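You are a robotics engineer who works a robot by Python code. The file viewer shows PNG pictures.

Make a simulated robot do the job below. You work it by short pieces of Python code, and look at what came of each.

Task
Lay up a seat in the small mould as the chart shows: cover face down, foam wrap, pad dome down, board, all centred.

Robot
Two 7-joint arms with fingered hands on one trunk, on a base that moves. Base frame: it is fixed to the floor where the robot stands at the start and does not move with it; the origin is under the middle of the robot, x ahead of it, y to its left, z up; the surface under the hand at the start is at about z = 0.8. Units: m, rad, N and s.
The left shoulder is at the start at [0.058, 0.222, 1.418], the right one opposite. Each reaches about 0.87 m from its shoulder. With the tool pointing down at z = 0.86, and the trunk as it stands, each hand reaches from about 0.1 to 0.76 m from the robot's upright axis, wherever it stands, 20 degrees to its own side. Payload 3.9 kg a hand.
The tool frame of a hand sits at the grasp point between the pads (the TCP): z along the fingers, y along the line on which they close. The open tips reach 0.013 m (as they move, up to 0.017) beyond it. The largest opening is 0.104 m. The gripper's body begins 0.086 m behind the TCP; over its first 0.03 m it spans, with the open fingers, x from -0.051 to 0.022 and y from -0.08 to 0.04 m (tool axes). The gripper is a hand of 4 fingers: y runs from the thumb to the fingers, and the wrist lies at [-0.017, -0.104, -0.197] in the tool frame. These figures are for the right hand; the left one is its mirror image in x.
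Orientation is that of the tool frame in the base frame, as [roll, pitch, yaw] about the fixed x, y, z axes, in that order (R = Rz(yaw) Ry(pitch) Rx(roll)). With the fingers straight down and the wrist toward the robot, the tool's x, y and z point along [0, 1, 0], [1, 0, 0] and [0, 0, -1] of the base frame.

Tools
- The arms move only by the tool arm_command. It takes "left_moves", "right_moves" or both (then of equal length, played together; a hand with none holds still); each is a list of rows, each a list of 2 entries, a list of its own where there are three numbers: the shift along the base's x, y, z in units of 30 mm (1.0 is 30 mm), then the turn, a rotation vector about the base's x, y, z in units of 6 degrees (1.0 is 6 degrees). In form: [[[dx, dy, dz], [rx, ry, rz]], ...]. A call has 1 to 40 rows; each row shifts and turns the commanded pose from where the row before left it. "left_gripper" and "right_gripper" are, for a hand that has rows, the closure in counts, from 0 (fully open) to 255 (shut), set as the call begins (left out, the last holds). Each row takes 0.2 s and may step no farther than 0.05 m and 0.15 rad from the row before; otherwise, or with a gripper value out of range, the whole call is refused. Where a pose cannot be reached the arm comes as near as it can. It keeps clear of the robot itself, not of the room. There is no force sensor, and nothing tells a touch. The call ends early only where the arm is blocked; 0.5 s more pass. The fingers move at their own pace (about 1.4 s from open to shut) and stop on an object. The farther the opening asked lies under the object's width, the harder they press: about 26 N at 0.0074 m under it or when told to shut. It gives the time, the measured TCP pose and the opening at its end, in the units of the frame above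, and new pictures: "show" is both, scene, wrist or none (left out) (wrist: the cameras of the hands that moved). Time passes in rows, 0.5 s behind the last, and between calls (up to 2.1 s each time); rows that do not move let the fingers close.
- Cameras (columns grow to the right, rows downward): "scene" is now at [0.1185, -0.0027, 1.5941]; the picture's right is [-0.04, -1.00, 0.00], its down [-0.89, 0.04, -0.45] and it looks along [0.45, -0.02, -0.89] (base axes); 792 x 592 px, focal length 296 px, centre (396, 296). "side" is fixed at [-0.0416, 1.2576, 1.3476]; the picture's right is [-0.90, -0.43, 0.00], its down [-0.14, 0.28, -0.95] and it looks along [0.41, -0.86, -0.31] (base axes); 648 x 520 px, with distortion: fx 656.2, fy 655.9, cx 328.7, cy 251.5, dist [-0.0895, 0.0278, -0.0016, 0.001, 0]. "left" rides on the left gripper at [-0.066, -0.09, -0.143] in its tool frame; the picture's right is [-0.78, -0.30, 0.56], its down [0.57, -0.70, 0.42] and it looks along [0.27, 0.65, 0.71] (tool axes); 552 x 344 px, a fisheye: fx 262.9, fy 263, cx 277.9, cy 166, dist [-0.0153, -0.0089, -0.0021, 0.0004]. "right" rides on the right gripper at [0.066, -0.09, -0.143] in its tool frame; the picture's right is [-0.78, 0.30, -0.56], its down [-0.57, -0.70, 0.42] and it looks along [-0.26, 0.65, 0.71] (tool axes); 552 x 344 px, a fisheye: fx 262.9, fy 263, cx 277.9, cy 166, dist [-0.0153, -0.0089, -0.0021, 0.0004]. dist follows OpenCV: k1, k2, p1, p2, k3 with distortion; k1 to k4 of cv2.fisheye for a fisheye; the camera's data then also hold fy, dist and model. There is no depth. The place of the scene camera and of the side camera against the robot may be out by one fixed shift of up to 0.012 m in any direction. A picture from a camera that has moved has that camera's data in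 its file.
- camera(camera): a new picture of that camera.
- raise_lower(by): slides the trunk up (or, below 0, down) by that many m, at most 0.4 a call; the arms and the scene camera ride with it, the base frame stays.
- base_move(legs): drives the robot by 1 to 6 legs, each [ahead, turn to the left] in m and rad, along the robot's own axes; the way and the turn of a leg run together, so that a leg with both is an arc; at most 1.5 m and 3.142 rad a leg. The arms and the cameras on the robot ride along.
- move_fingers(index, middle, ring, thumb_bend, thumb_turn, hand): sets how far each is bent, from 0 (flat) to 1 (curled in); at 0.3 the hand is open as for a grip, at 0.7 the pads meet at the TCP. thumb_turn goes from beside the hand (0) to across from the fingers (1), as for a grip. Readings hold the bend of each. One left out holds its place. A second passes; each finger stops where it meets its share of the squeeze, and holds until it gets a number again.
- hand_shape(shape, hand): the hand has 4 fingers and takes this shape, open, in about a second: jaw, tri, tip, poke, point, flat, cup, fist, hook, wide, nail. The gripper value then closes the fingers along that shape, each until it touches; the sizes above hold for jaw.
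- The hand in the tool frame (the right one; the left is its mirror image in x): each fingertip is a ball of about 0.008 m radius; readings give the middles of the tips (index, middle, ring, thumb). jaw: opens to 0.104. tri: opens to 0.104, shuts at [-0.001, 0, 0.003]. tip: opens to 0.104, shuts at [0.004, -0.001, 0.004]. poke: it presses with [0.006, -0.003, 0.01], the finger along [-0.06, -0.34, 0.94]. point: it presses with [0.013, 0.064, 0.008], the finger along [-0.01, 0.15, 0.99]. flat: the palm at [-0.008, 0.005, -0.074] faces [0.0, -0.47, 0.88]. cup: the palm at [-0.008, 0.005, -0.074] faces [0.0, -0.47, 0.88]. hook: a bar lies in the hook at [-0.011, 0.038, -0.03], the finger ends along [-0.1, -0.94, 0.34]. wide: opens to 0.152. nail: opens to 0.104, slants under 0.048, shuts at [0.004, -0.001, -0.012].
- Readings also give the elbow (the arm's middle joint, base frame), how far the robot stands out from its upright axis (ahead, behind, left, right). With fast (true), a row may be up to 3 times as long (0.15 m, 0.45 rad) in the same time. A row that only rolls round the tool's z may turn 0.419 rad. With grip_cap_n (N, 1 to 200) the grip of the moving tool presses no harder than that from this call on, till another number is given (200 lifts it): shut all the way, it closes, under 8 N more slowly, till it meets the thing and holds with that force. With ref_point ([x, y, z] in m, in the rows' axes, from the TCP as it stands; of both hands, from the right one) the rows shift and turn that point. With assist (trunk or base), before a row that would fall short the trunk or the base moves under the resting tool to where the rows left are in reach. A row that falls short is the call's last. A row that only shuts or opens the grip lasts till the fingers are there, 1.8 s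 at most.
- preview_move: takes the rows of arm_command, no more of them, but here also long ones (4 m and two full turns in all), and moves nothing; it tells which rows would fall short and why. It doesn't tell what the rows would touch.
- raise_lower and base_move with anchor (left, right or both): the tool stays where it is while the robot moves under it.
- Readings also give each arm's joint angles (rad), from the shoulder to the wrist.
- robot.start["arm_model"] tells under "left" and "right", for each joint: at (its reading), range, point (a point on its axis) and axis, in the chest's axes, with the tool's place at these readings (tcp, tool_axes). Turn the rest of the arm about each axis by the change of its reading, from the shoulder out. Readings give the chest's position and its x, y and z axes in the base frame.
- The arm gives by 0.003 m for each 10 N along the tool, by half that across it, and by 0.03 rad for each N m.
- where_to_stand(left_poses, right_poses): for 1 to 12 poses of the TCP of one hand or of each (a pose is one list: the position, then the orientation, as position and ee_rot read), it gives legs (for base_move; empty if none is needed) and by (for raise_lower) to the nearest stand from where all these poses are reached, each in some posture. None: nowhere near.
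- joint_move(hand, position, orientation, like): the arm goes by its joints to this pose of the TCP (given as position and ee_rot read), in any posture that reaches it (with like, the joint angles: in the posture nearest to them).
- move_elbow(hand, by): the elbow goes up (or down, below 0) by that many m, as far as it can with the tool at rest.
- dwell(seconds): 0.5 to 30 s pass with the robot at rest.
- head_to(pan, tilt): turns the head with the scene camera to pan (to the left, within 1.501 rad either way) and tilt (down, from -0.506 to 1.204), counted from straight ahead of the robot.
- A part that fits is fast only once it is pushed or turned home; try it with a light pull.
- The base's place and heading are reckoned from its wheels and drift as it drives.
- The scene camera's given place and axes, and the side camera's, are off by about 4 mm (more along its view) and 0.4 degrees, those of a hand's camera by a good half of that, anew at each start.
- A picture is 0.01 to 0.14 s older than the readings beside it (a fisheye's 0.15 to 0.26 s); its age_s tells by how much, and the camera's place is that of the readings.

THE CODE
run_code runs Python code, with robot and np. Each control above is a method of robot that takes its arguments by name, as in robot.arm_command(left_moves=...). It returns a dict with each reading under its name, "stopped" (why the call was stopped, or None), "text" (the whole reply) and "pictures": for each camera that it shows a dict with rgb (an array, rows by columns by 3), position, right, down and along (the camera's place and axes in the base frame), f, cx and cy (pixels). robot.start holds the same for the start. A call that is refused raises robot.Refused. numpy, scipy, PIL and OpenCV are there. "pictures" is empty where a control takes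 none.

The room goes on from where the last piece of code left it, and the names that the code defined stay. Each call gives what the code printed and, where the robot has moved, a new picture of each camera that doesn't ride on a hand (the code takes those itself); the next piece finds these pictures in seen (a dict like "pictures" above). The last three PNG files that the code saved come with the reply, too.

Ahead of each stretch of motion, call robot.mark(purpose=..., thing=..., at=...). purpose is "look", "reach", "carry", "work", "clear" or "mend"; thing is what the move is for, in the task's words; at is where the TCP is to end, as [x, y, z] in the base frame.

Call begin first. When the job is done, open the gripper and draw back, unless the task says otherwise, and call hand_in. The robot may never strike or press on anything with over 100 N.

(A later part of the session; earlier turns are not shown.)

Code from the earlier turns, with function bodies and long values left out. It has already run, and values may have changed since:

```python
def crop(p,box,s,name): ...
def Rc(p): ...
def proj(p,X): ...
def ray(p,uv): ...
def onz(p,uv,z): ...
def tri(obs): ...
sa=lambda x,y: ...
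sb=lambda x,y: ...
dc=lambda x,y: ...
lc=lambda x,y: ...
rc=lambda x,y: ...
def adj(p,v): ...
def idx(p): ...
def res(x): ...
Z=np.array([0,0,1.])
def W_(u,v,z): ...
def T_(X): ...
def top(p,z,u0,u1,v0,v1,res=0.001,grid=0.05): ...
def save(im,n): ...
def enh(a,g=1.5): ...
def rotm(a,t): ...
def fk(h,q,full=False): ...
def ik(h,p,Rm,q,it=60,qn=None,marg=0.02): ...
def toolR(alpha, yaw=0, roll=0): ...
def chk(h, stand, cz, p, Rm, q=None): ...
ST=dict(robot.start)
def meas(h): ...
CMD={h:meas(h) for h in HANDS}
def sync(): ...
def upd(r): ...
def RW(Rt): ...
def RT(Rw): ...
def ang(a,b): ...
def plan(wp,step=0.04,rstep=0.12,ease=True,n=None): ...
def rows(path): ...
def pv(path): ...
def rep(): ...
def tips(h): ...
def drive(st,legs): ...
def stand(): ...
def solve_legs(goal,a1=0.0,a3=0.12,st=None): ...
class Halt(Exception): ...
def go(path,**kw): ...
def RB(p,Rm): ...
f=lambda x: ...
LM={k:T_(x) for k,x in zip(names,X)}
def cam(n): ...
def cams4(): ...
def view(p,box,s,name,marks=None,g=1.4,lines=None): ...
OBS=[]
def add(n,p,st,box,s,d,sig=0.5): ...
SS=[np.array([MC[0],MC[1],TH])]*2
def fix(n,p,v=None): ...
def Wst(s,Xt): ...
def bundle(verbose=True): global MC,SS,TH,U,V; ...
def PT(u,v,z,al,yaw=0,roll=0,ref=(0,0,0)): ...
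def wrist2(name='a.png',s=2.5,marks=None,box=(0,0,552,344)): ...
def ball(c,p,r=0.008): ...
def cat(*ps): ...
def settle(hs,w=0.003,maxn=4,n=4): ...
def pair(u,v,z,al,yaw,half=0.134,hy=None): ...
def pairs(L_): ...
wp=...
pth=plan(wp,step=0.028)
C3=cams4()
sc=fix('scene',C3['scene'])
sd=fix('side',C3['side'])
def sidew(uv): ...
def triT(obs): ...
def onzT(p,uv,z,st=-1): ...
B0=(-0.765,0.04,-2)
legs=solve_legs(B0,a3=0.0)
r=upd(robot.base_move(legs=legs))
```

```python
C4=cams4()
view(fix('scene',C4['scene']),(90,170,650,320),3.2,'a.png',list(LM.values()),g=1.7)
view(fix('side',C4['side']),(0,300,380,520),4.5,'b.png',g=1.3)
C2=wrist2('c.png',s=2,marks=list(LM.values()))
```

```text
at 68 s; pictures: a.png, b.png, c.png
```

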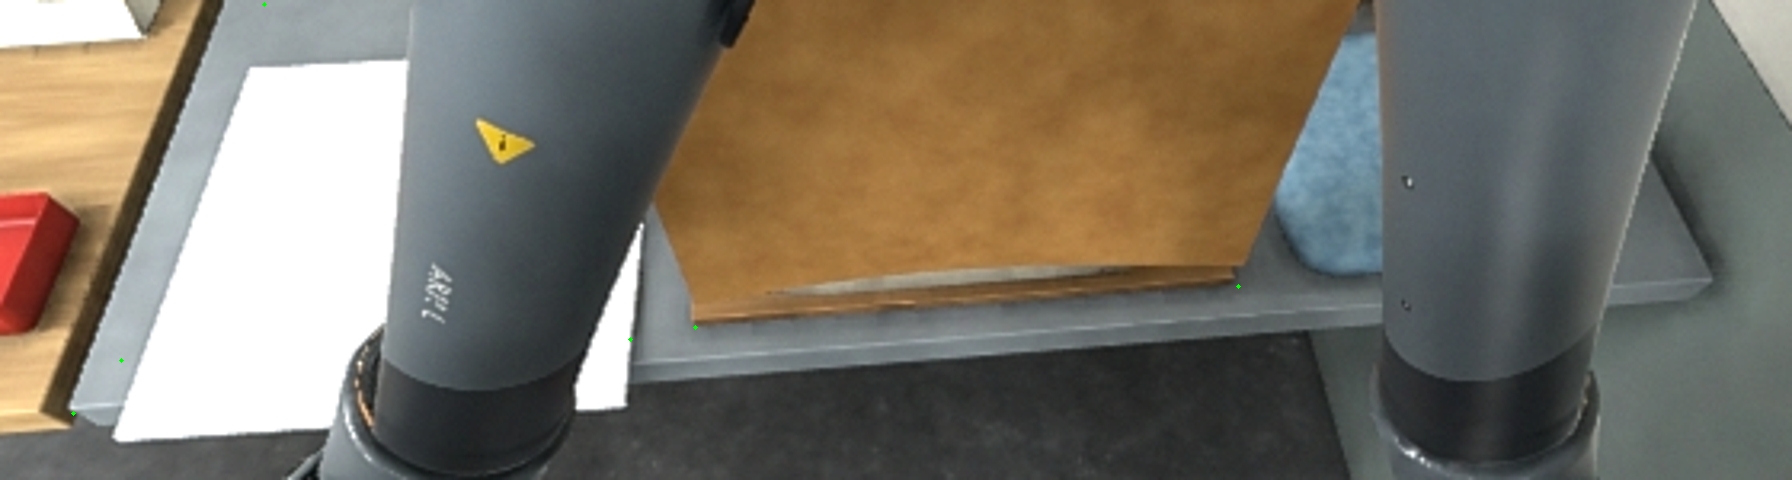

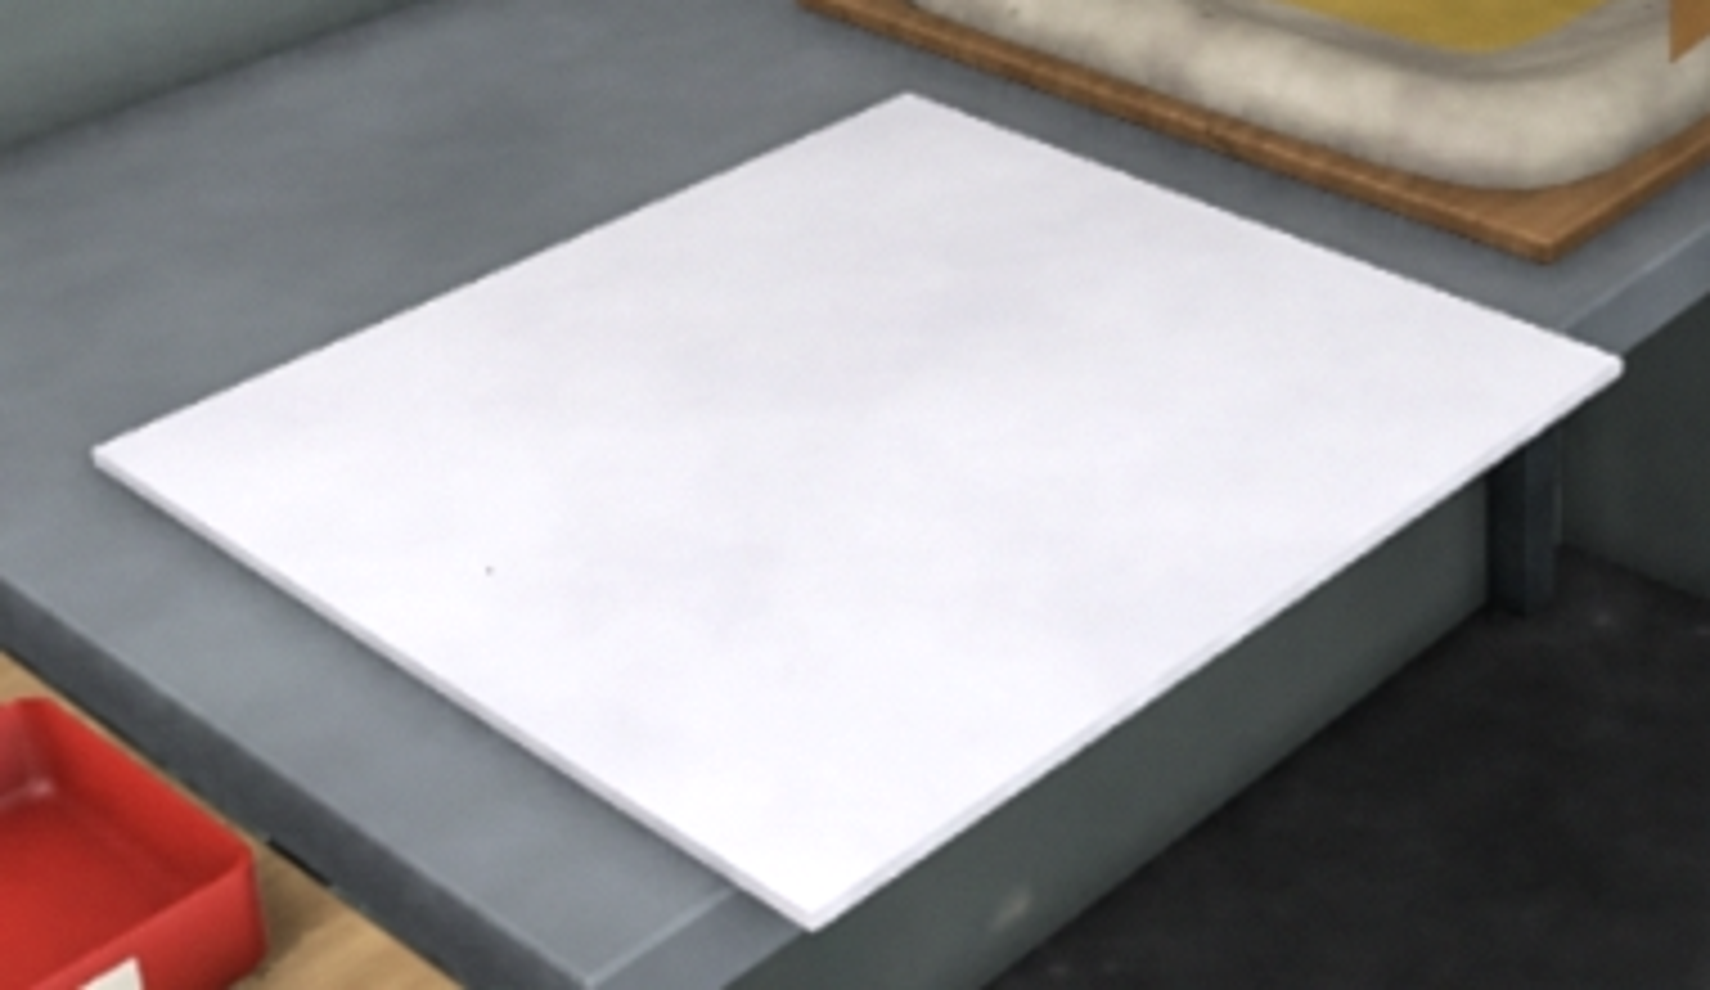

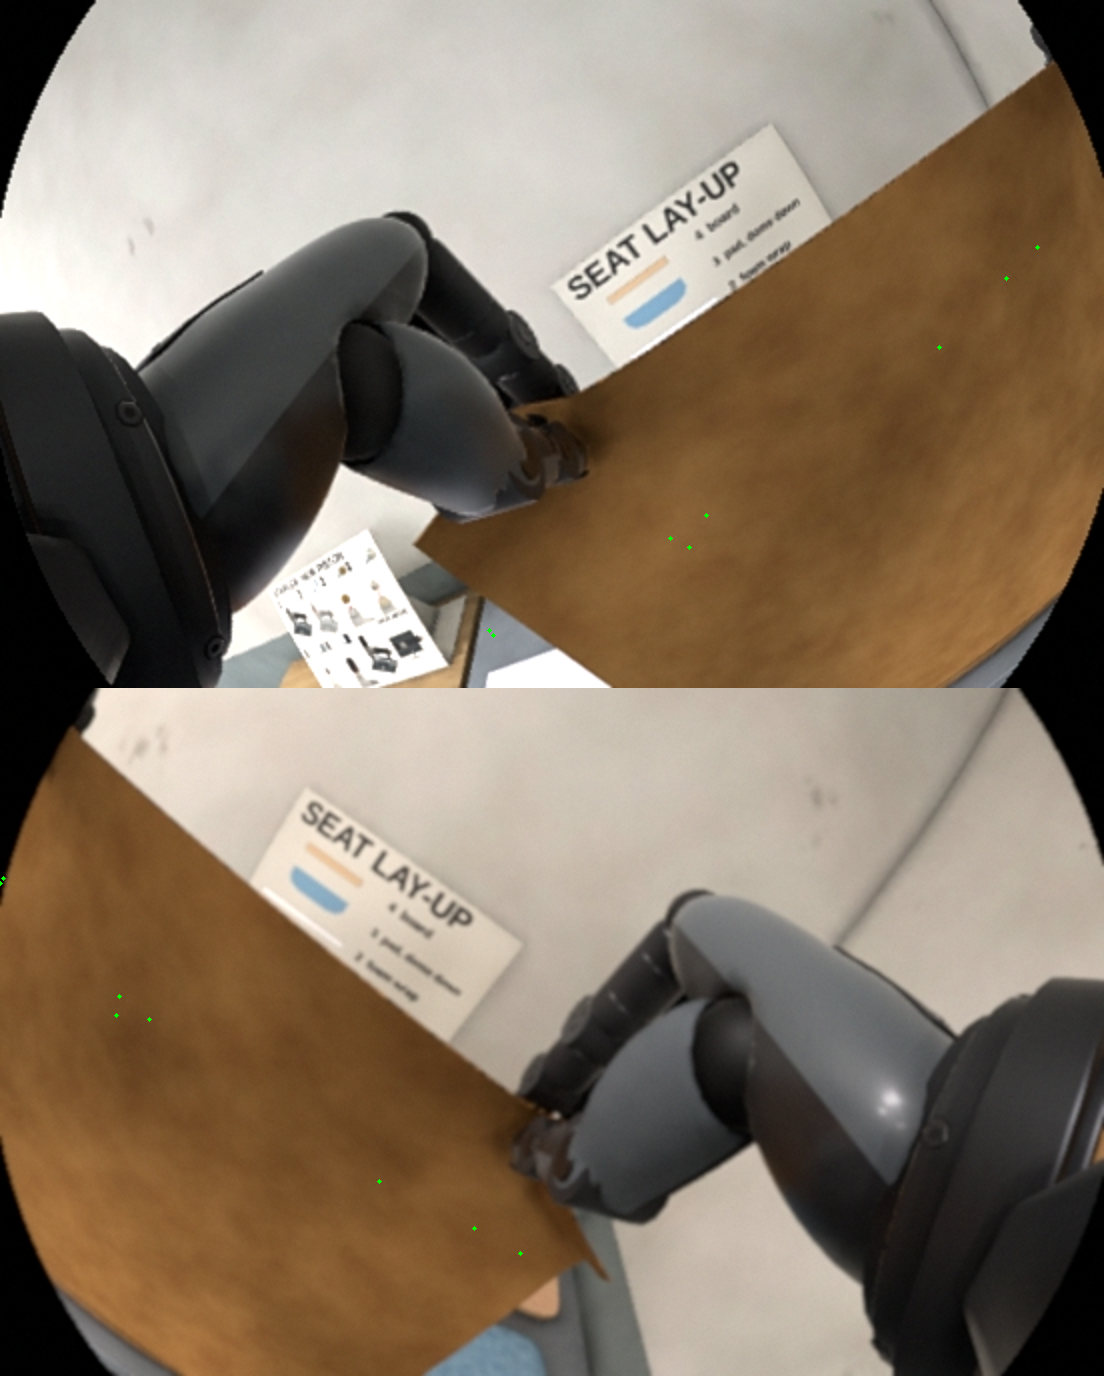

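```python
SS.append(SS[-1].copy());k=len(SS)-1
add('scene',C4['scene'],k,(90,170),3.2,{'table NL':(72,409),'base NL':(695,320),'base NR':(1237,280),'w2 NL':(115,439),'w2 FL':(249,68),'w2 NR':(626,405)},0.7)
add('side',C4['side'],0,(0,300),4.5,{'w2 NL':(812,914),'w2 FL':(94,450),'w2 NR':(1622,358)})
LM.update({'w2 NL':np.array([-0.28,0.65,0.805]),'w2 FL':np.array([0.1,0.64,0.805]),'w2 NR':np.array([-0.28,0.27,0.805])})
bundle();print(stand());rep()
sc=fix('scene',C4['scene']);sd=fix('side',C4['side'])
print('bottom left corner',triT([(sc,(90+700/3.2-.5,170+303/3.2-.5),-1),(sd,(371,313.5),0)]))
for px in[(1245,264),(975,267)]: print(onzT(sc,(90+px[0]/3.2-.5,170+px[1]/3.2-.5),0.883))
```

```text
scene [-0.002  -0.0003  0.      0.0005  0.0006 -0.0022]
side [-0.0053  0.002   0.0002  0.0084  0.0041  0.0005]
left [ 0.0024  0.0006  0.0018  0.0031 -0.0007 -0.0001]
right [ 0.0035  0.0013 -0.0011  0.0033 -0.0035 -0.0021]
[array([ 0.5599,  0.0734, -0.1861]), array([ 0.5743,  0.0703, -0.1898]), array([ 0.5801,  0.0706, -0.1874])]
cover FR [0.1765 0.2592 0.8076]
cover NR [-0.2199  0.2728  0.802 ]
cover NL [-0.2057  0.6698  0.8065]
wrap FR [0.215  0.2866 0.8078]
base NL [-0.2176  0.2192  0.8104]
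base FL [0.2176 0.2192 0.8104]
base NR [-0.2177 -0.2192  0.8104]
base FR [ 0.2177 -0.2192  0.8104]
hole1 [ 0.2118 -0.3845  0.8256]
hole2 [ 0.2083 -0.4751  0.8256]
table NL [-0.2474  0.6975  0.8005]
cover FL [0.1937 0.6577 0.8039]
wrap FL [0.2036 0.6648 0.8079]
w2 NL [-0.2804  0.6496  0.8086]
w2 FL [0.0973 0.6442 0.8086]
w2 NR [-0.2857  0.2693  0.8075]
rms 0.4662196310713255 [('left', 1, 'table NL', np.float64(1.3)), ('left', 0, 'cover FR', np.float64(1.1)), ('left', 0, 'wrap FR', np.float64(1.1)), ('left', 1, 'cover FR', np.float64(1.1)), ('left', 0, 'cover NR', np.float64(1.0))]
[-0.7522  0.0295 -2.8992]
left T [-0.2411  0.1193  1.2606] err mm [0. 0. 0.] rot [0. 0. 0.] w 0.0002 q [ 0.57  0.22 -0.49  2.46 -0.3  -1.83  0.57] elb [-0.48  0.28  1.05]
right T [-0.2498 -0.146   1.2605] err mm [0. 0. 0.] rot [0. 0. 0.] w 0.0001 q [ 0.48  0.15 -0.3   2.51 -0.2  -1.76  0.35] elb [-0.53 -0.22  1.04]
t 67.3 chest [-0.1517, 0.244, 1.2759] base [-0.1534, 0.2398, -0.238]
bottom left corner (array([-0.2543,  0.1923,  0.8888]), array([ 0.1302,  0.4626, -0.2759, -0.2404]))
[-0.2515 -0.2006  0.883 ]
[-0.2362 -0.0041  0.883 ]
at 68 s; pictures: none, as the robot has not moved
```

```python
wp=pairs([(-0.238,-0.003,1.20,58,0,0.133),(-0.12,-0.001,1.165,66,0,0.133),(-0.04,0,1.10,73,0,0.133),(0.035,0,1.025,78,0,0.133)])
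robot.mark(purpose='carry',thing='cover',at=wp['left'][-1][0].tolist())
pth=plan(wp,step=0.026);r=pv(pth)
assert 'every row is in reach' in r
go(pth)
C2=wrist2(s=2)
```

```text
17 rows: every row is in reach
left fingertips at the last pose, as now bent (base frame): [[0.642, 0.187, 1.022], [0.642, 0.205, 1.022], [0.644, 0.223, 1.026], [0.633, 0.197, 1.021]]
right fingertips at the last pose, as now bent (base frame): [[0.591, -0.059, 1.022], [0.583, -0.076, 1.023], [0.584, -0.095, 1.025], [0.578, -0.065, 1.022]]
left T [0.0337 0.1331 1.0234] err mm [-1.3  0.1 -1.6] rot [-0.001  0.002  0.001] w 0.0002 q [ 0.82  0.21 -0.35  1.18  0.05 -1.11  0.58] elb [-0.43  0.26  1.1 ]
right T [ 0.0344 -0.1327  1.0231] err mm [-0.6  0.3 -1.9] rot [0.006 0.003 0.001] w 0.0001 q [ 0.87  0.21 -0.34  1.09  0.15 -1.04  0.46] elb [-0.44 -0.21  1.12]
t 72.2 chest [-0.1518, 0.243, 1.2772] base [-0.1534, 0.2398, -0.238]
at 72 s; pictures: scene, side, a.png
```

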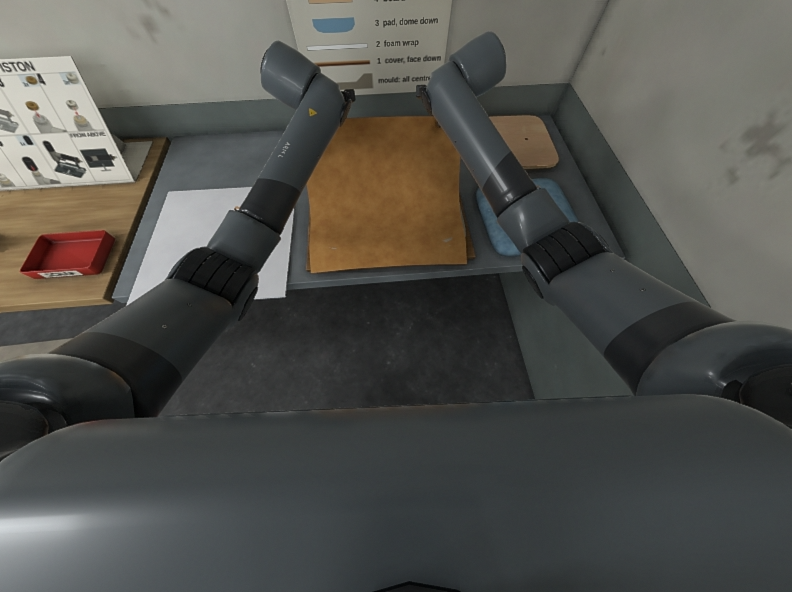

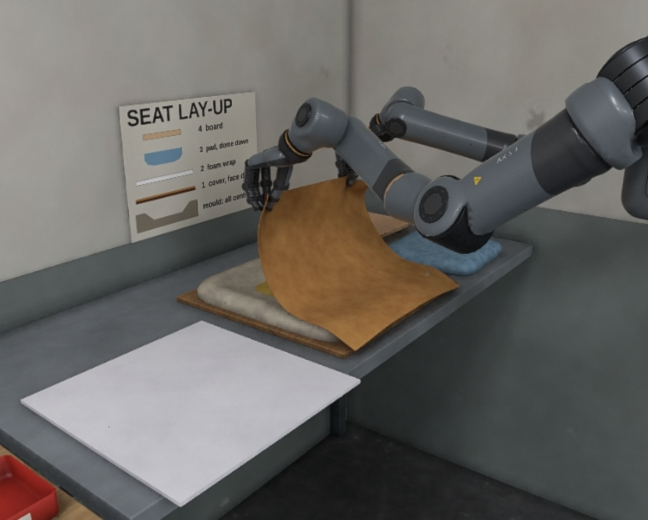

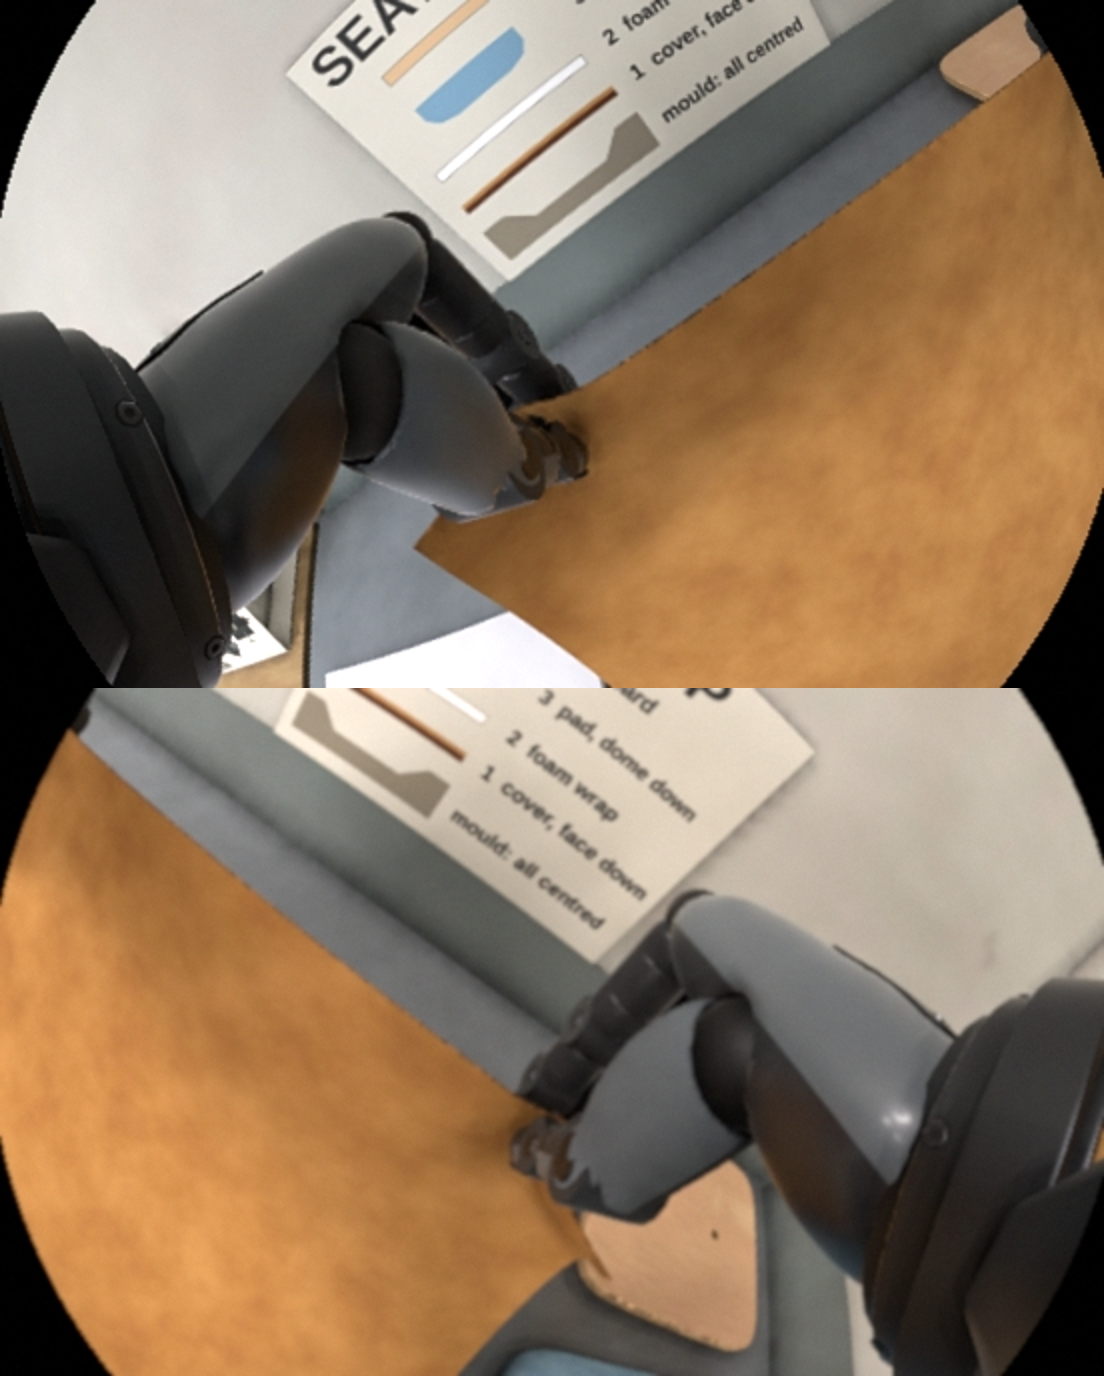

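```python
sc=fix('scene',seen['scene']);sd=fix('side',seen['side'])
print(triT([(sc,(311,272.5),-1),(sd,(356,351),0)]),triT([(sc,(467,263),-1),(sd,(458,288.5),0)]))
robot.mark(purpose='carry',thing='cover',at=CMD['left'][0].tolist())
r=upd(robot.base_move(legs=[[0.19,0.0]],anchor='both'));print(stand());rep();sync()
C5=cams4();sc=fix('scene',C5['scene']);sd=fix('side',C5['side'])
LMk=['base NL','base NR','base FL','base FR','hole1','hole2','table NL','w2 NL','w2 FL','w2 NR']
view(sc,(60,190,660,400),3,'a.png',[LM[k] for k in LMk],g=1.5)
view(sd,(160,160,540,400),4.5,'b.png',g=1.5);
```

```text
(array([-0.2329,  0.2053,  0.8167]), array([ 0.2665,  0.9446, -0.5266, -0.4376])) (array([-0.2329, -0.1946,  0.8045]), array([ 0.2471,  0.8694, -0.6292, -0.4279]))
[-0.5613  0.0255 -2.5554]
left T [0.0341 0.1341 1.0247] err mm [-0.9  1.1 -0.3] rot [ 0.004 -0.001  0.005] w 0.0002 q [ 0.28  0.24 -0.43  2.02 -0.13 -1.44  0.6 ] elb [-0.36  0.29  1.01]
right T [ 0.036  -0.133   1.0252] err mm [1.  0.  0.2] rot [0.004 0.002 0.002] w 0.0001 q [ 0.32  0.25 -0.4   1.98 -0.03 -1.39  0.52] elb [-0.38 -0.26  1.01]
t 77.1 chest [0.033, 0.1982, 1.2752] base [0.0334, 0.2003, -0.232]
at 77 s; pictures: scene, side, a.png, b.png
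```

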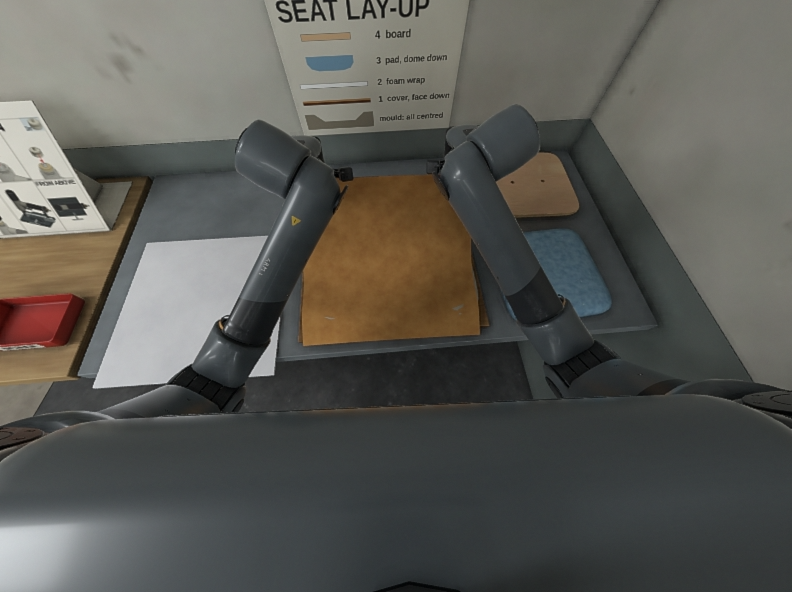

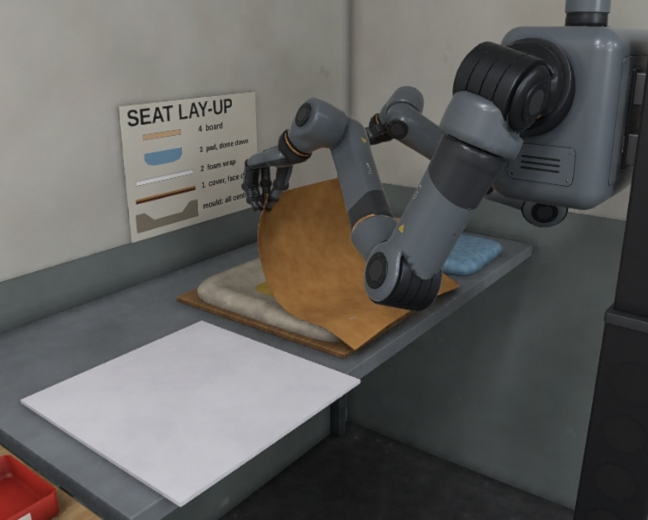

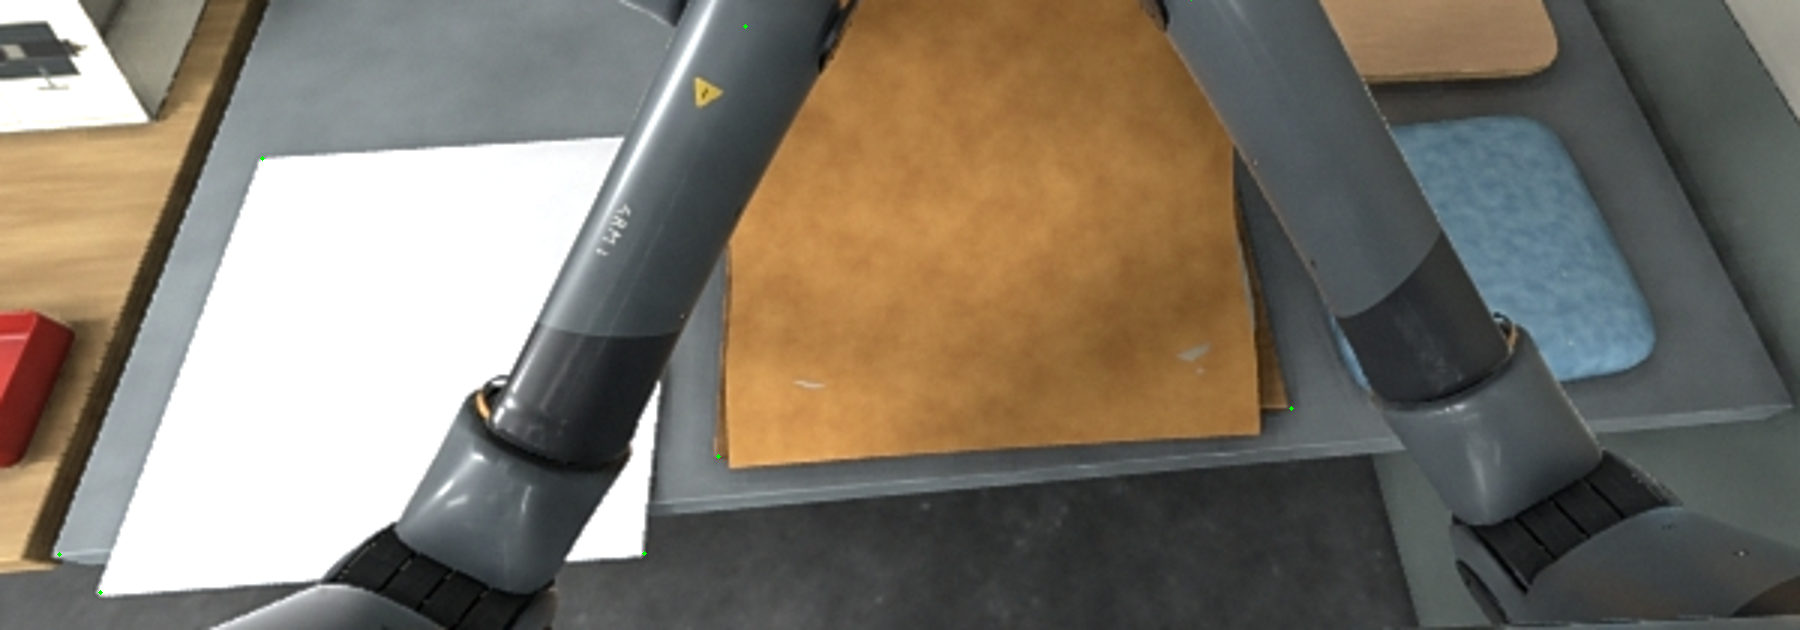

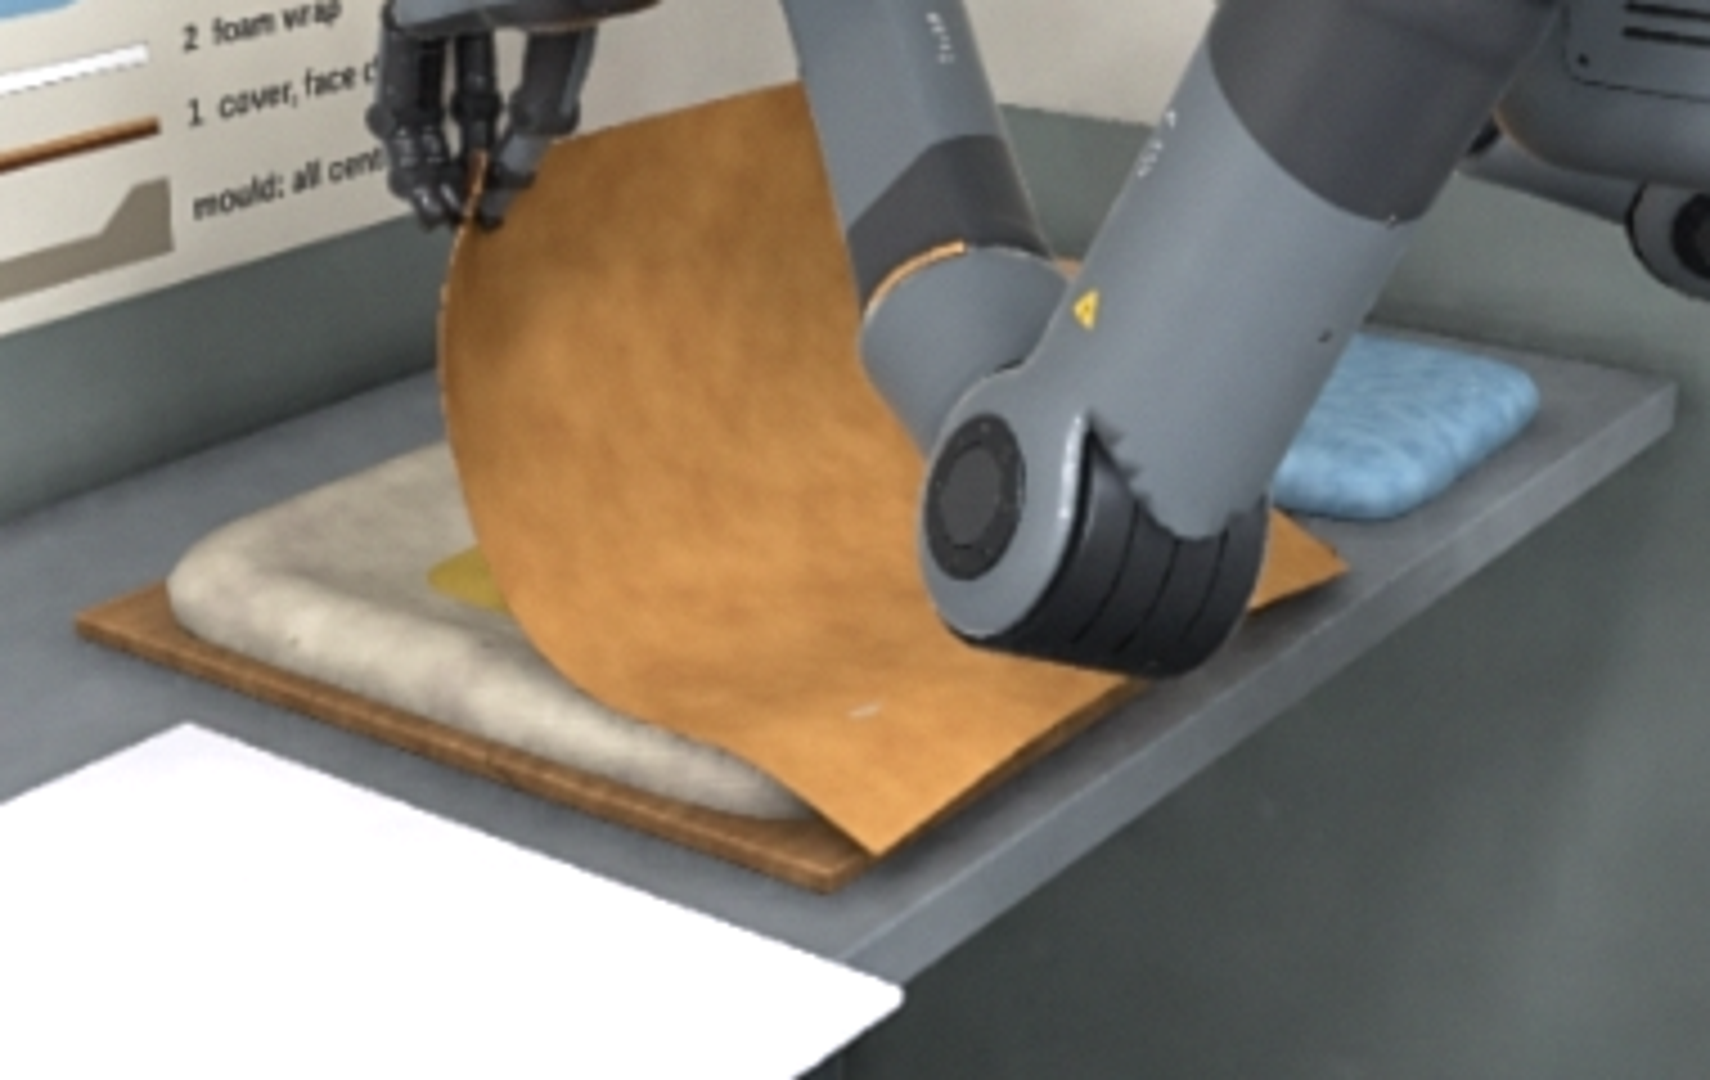

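```python
wp=pairs([(0.095,-0.002,0.955,88,0,0.133),(0.150,-0.003,0.882,104,0,0.133)])
robot.mark(purpose='carry',thing='cover',at=wp['left'][-1][0].tolist())
pth=plan(wp,step=0.022);r=pv(pth)
assert 'every row is in reach' in r
go(pth)
C5=cams4();sc=fix('scene',C5['scene']);sd=fix('side',C5['side'])
view(sc,(270,160,520,370),5,'a.png',[LM[k] for k in LMk],g=1.5)
view(sd,(160,160,540,400),4.5,'b.png',g=1.5);
C2=wrist2('c.png',s=2)
```

```text
10 rows: every row is in reach
left fingertips at the last pose, as now bent (base frame): [[0.754, 0.163, 0.875], [0.754, 0.181, 0.877], [0.758, 0.199, 0.881], [0.746, 0.172, 0.881]]
right fingertips at the last pose, as now bent (base frame): [[0.703, -0.084, 0.878], [0.696, -0.101, 0.881], [0.698, -0.119, 0.881], [0.691, -0.09, 0.883]]
left T [0.1495 0.1282 0.8803] err mm [-0.5 -1.8 -1.7] rot [-0.001  0.003 -0.   ] w 0.0002 q [ 0.82  0.22 -0.48  0.96  0.36 -1.25  0.55] elb [-0.24  0.25  1.1 ]
right T [ 0.151  -0.135   0.8814] err mm [ 1.   1.  -0.6] rot [-0.004 -0.001  0.004] w 0.0001 q [ 0.89  0.2  -0.52  0.84  0.44 -1.18  0.44] elb [-0.25 -0.22  1.12]
t 79.5 chest [0.0335, 0.1992, 1.2763] base [0.0333, 0.2003, -0.232]
at 80 s; pictures: scene, side, a.png, b.png, c.png
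```

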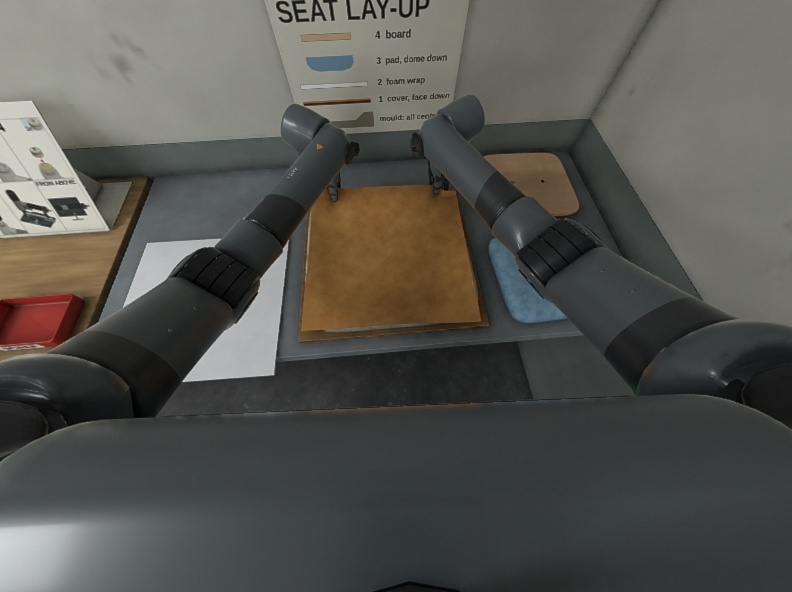

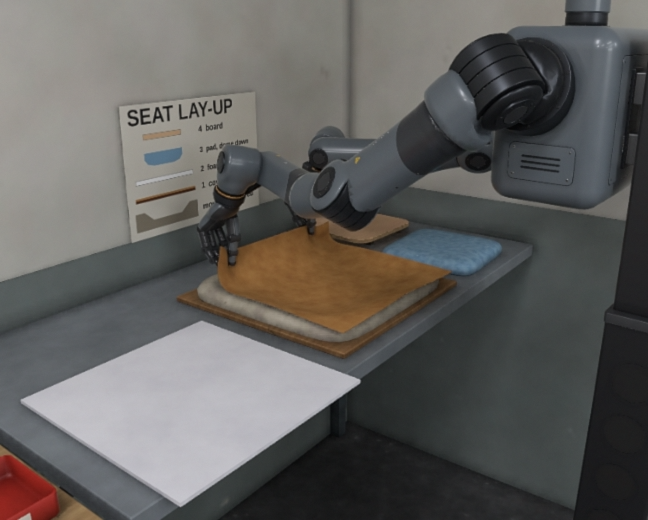

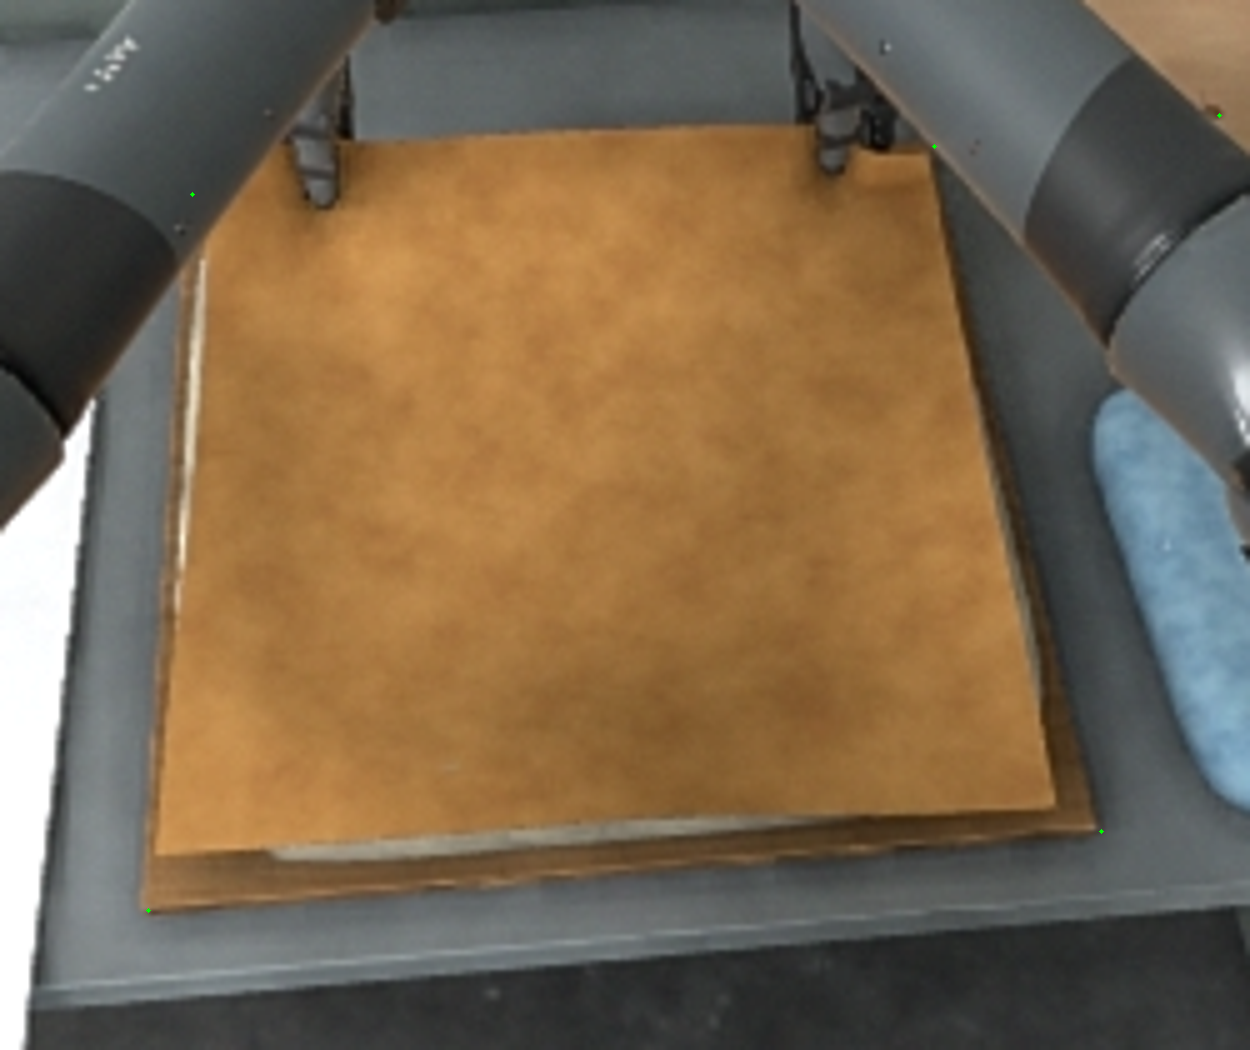

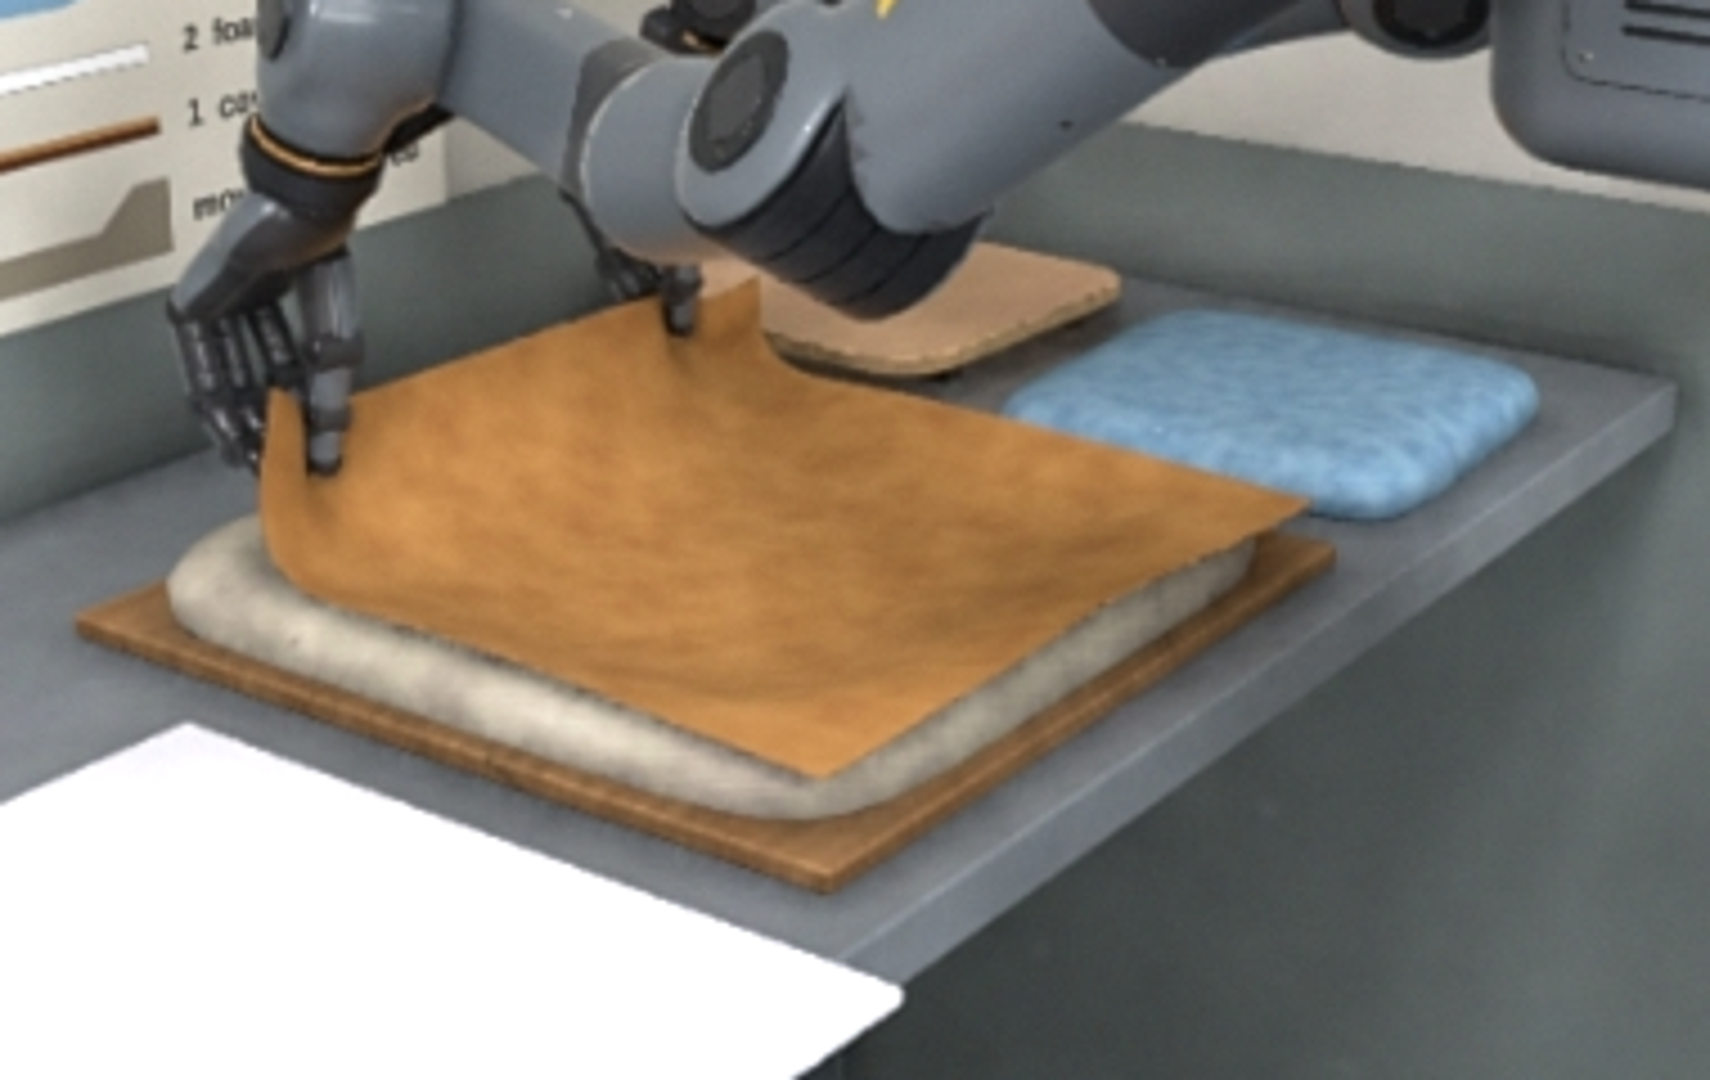

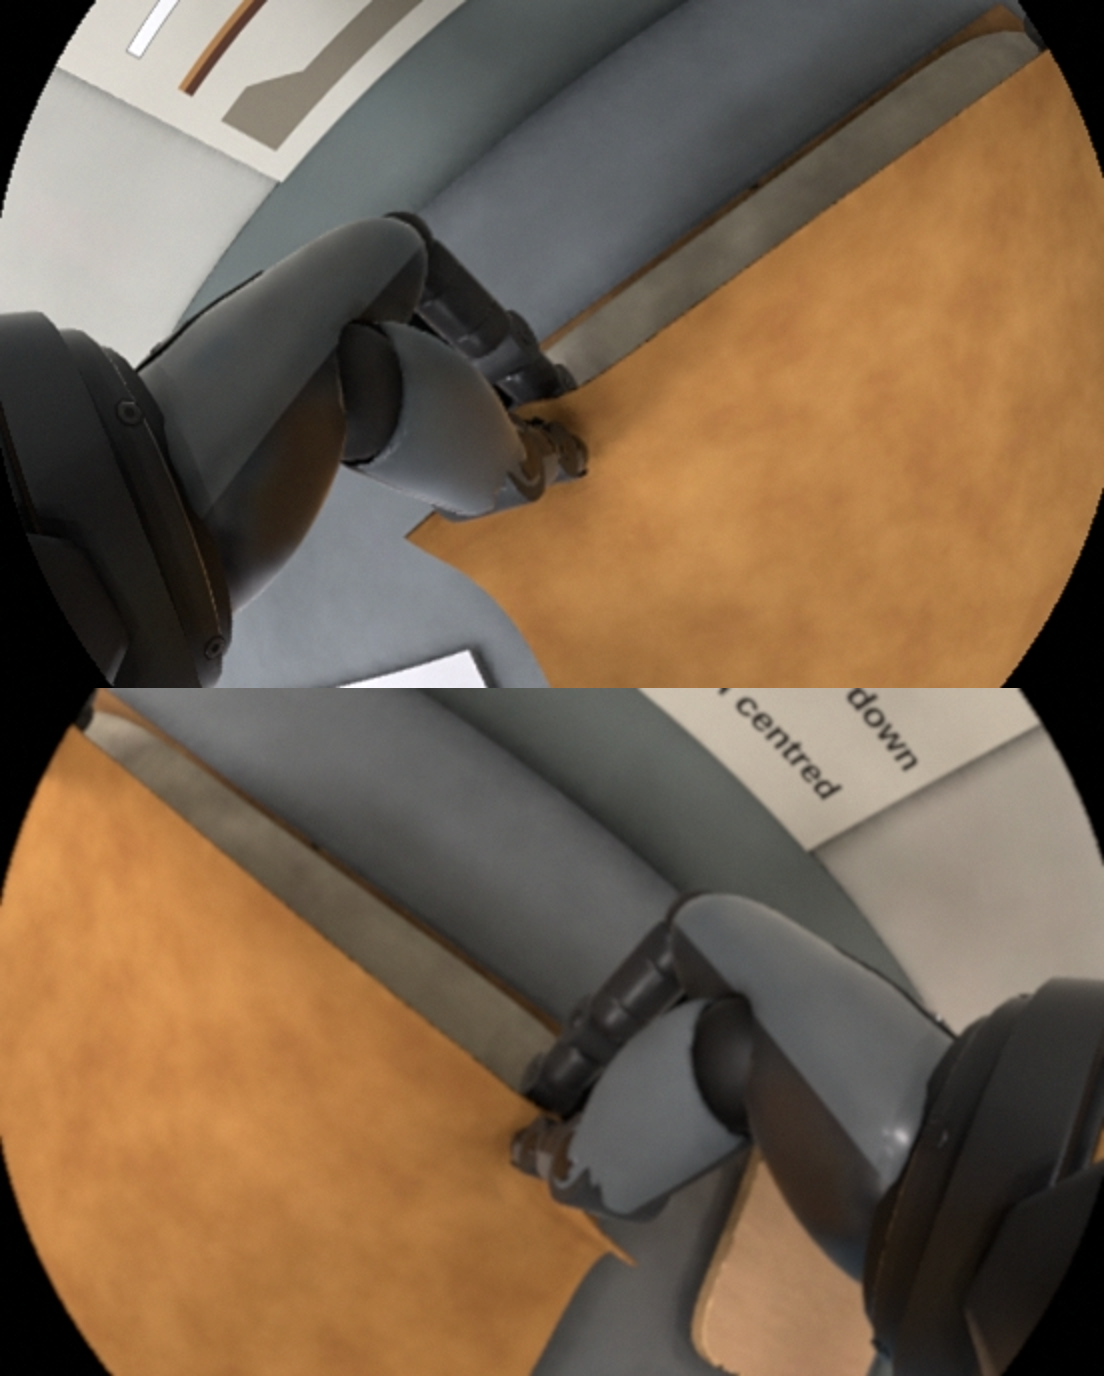

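```python
SS.append(SS[-1].copy());k=len(SS)-1
add('scene',C5['scene'],k,(270,160),5,{'base NL':(142,911),'base NR':(1098,827),'hole1':(1212,111)})
OBS.append(('scene',C5['scene'],k,'hole2',np.array([542.3,180.7]),0.8))
add('left',cam('left'),k,(0,0),2,{'base FR':(1004,4)},1.0)
bundle(False);print(SS[-1],stand());rep()
sc=fix('scene',C5['scene']);sd=fix('side',C5['side'])
def px(box,s,xy): return np.array(box[:2])+np.array(xy)/s-0.5
a=lambda x,y:(sc,px((270,160),5,(x,y)),-1);b=lambda x,y:(sd,px((160,160),4.5,(x,y)),0)
print('NL',triT([a(155,855),b(820,777)]))
print('NR',triT([a(1054,806),b(1311,503)]))
print('FR',triT([a(930,154),b(758,278),(C2['right'],px((0,0),2,(635,1266-688)),-1)]))
print('FL',triT([b(270,388),(C2['left'],px((0,0),2,(405,538)),-1)]))
print('near mid',onzT(sc,px((270,160),5,(600,822)),0.845))
for p_ in[(207,260),(190,520),(175,650),(945,240),(1000,540),(1035,700)]: print(onzT(sc,px((270,160),5,p_),0.845))
```

```text
[ 0.5807  0.0729 -0.1832] [-0.5614  0.0255 -2.7971]
left T [0.1499 0.1252 0.8803] err mm [-0.5 -1.8 -1.7] rot [-0.001  0.003 -0.   ] w 0.0002 q [ 0.82  0.22 -0.48  0.96  0.36 -1.25  0.55] elb [-0.24  0.25  1.1 ]
right T [ 0.1502 -0.138   0.8814] err mm [ 1.   1.  -0.6] rot [-0.004 -0.001  0.004] w 0.0001 q [ 0.89  0.2  -0.52  0.84  0.44 -1.18  0.44] elb [-0.25 -0.22  1.12]
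t 79.5 chest [0.0335, 0.1992, 1.2763] base [0.0333, 0.2003, -0.232]
NL (array([-0.2034,  0.2054,  0.845 ]), array([-0.0919, -0.2027,  0.1558,  0.0863]))
NR (array([-0.216, -0.191,  0.843]), array([-0.0594, -0.124 ,  0.131 ,  0.0414]))
FR (array([ 0.1158, -0.1844,  0.9031]), array([-0.2004,  0.3834,  0.3138, -0.2953,  0.0418, -0.1169]))
FL (array([0.1328, 0.1645, 0.9271]), array([ 0.6019,  0.45  , -0.1979, -0.086 ]))
near mid [-0.2063  0.0105  0.845 ]
[0.1351 0.1953 0.845 ]
[-0.031   0.1974  0.845 ]
[-0.1027  0.2013  0.845 ]
[ 0.1125 -0.203   0.845 ]
[-0.0785 -0.1943  0.845 ]
[-0.1649 -0.193   0.845 ]
at 80 s; pictures: none, as the robot has not moved
```

```python
tl=PT(0.158,0.132,0.876,106,1);tr=PT(0.167,-0.133,0.876,106,1)
robot.mark(purpose='carry',thing='cover',at=tl[0].tolist())
pth=plan({'left':[tl],'right':[tr]},step=0.006);r=pv(pth)
assert 'every row is in reach' in r
go(pth)
sc=fix('scene',cam('scene'));sd=fix('side',cam('side'))
view(sc,(270,160,520,370),5,'a.png',[LM[k] for k in LMk]+[(-0.1975,0.1985,0.844),(-0.1975,-0.1985,0.844),(-0.1975,0,0.846),(0,0.1975,0.846),(0,-0.1975,0.846),(0.1,0.1975,0.846),(0.1,-0.1975,0.846)],g=1.5);
```

```text
5 rows: every row is in reach
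left fingertips at the last pose, as now bent (base frame): [[0.762, 0.166, 0.869], [0.762, 0.185, 0.871], [0.766, 0.202, 0.875], [0.754, 0.176, 0.875]]
right fingertips at the last pose, as now bent (base frame): [[0.722, -0.081, 0.872], [0.715, -0.098, 0.876], [0.717, -0.117, 0.875], [0.711, -0.087, 0.877]]
left T [0.1587 0.1317 0.8758] err mm [ 0.7 -0.3 -0.2] rot [ 0.001  0.002 -0.   ] w 0.0002 q [ 0.89  0.2  -0.48  0.82  0.4  -1.22  0.53] elb [-0.22  0.24  1.12]
right T [ 0.1674 -0.1331  0.8753] err mm [ 0.4 -0.1 -0.7] rot [-0.     0.001 -0.   ] w 0.0001 q [ 1.1   0.11 -0.55  0.44  0.56 -1.05  0.34] elb [-0.22 -0.18  1.17]
t 81.1 chest [0.0336, 0.1992, 1.2763] base [0.0333, 0.2003, -0.232]
at 81 s; pictures: scene, side, a.png
```

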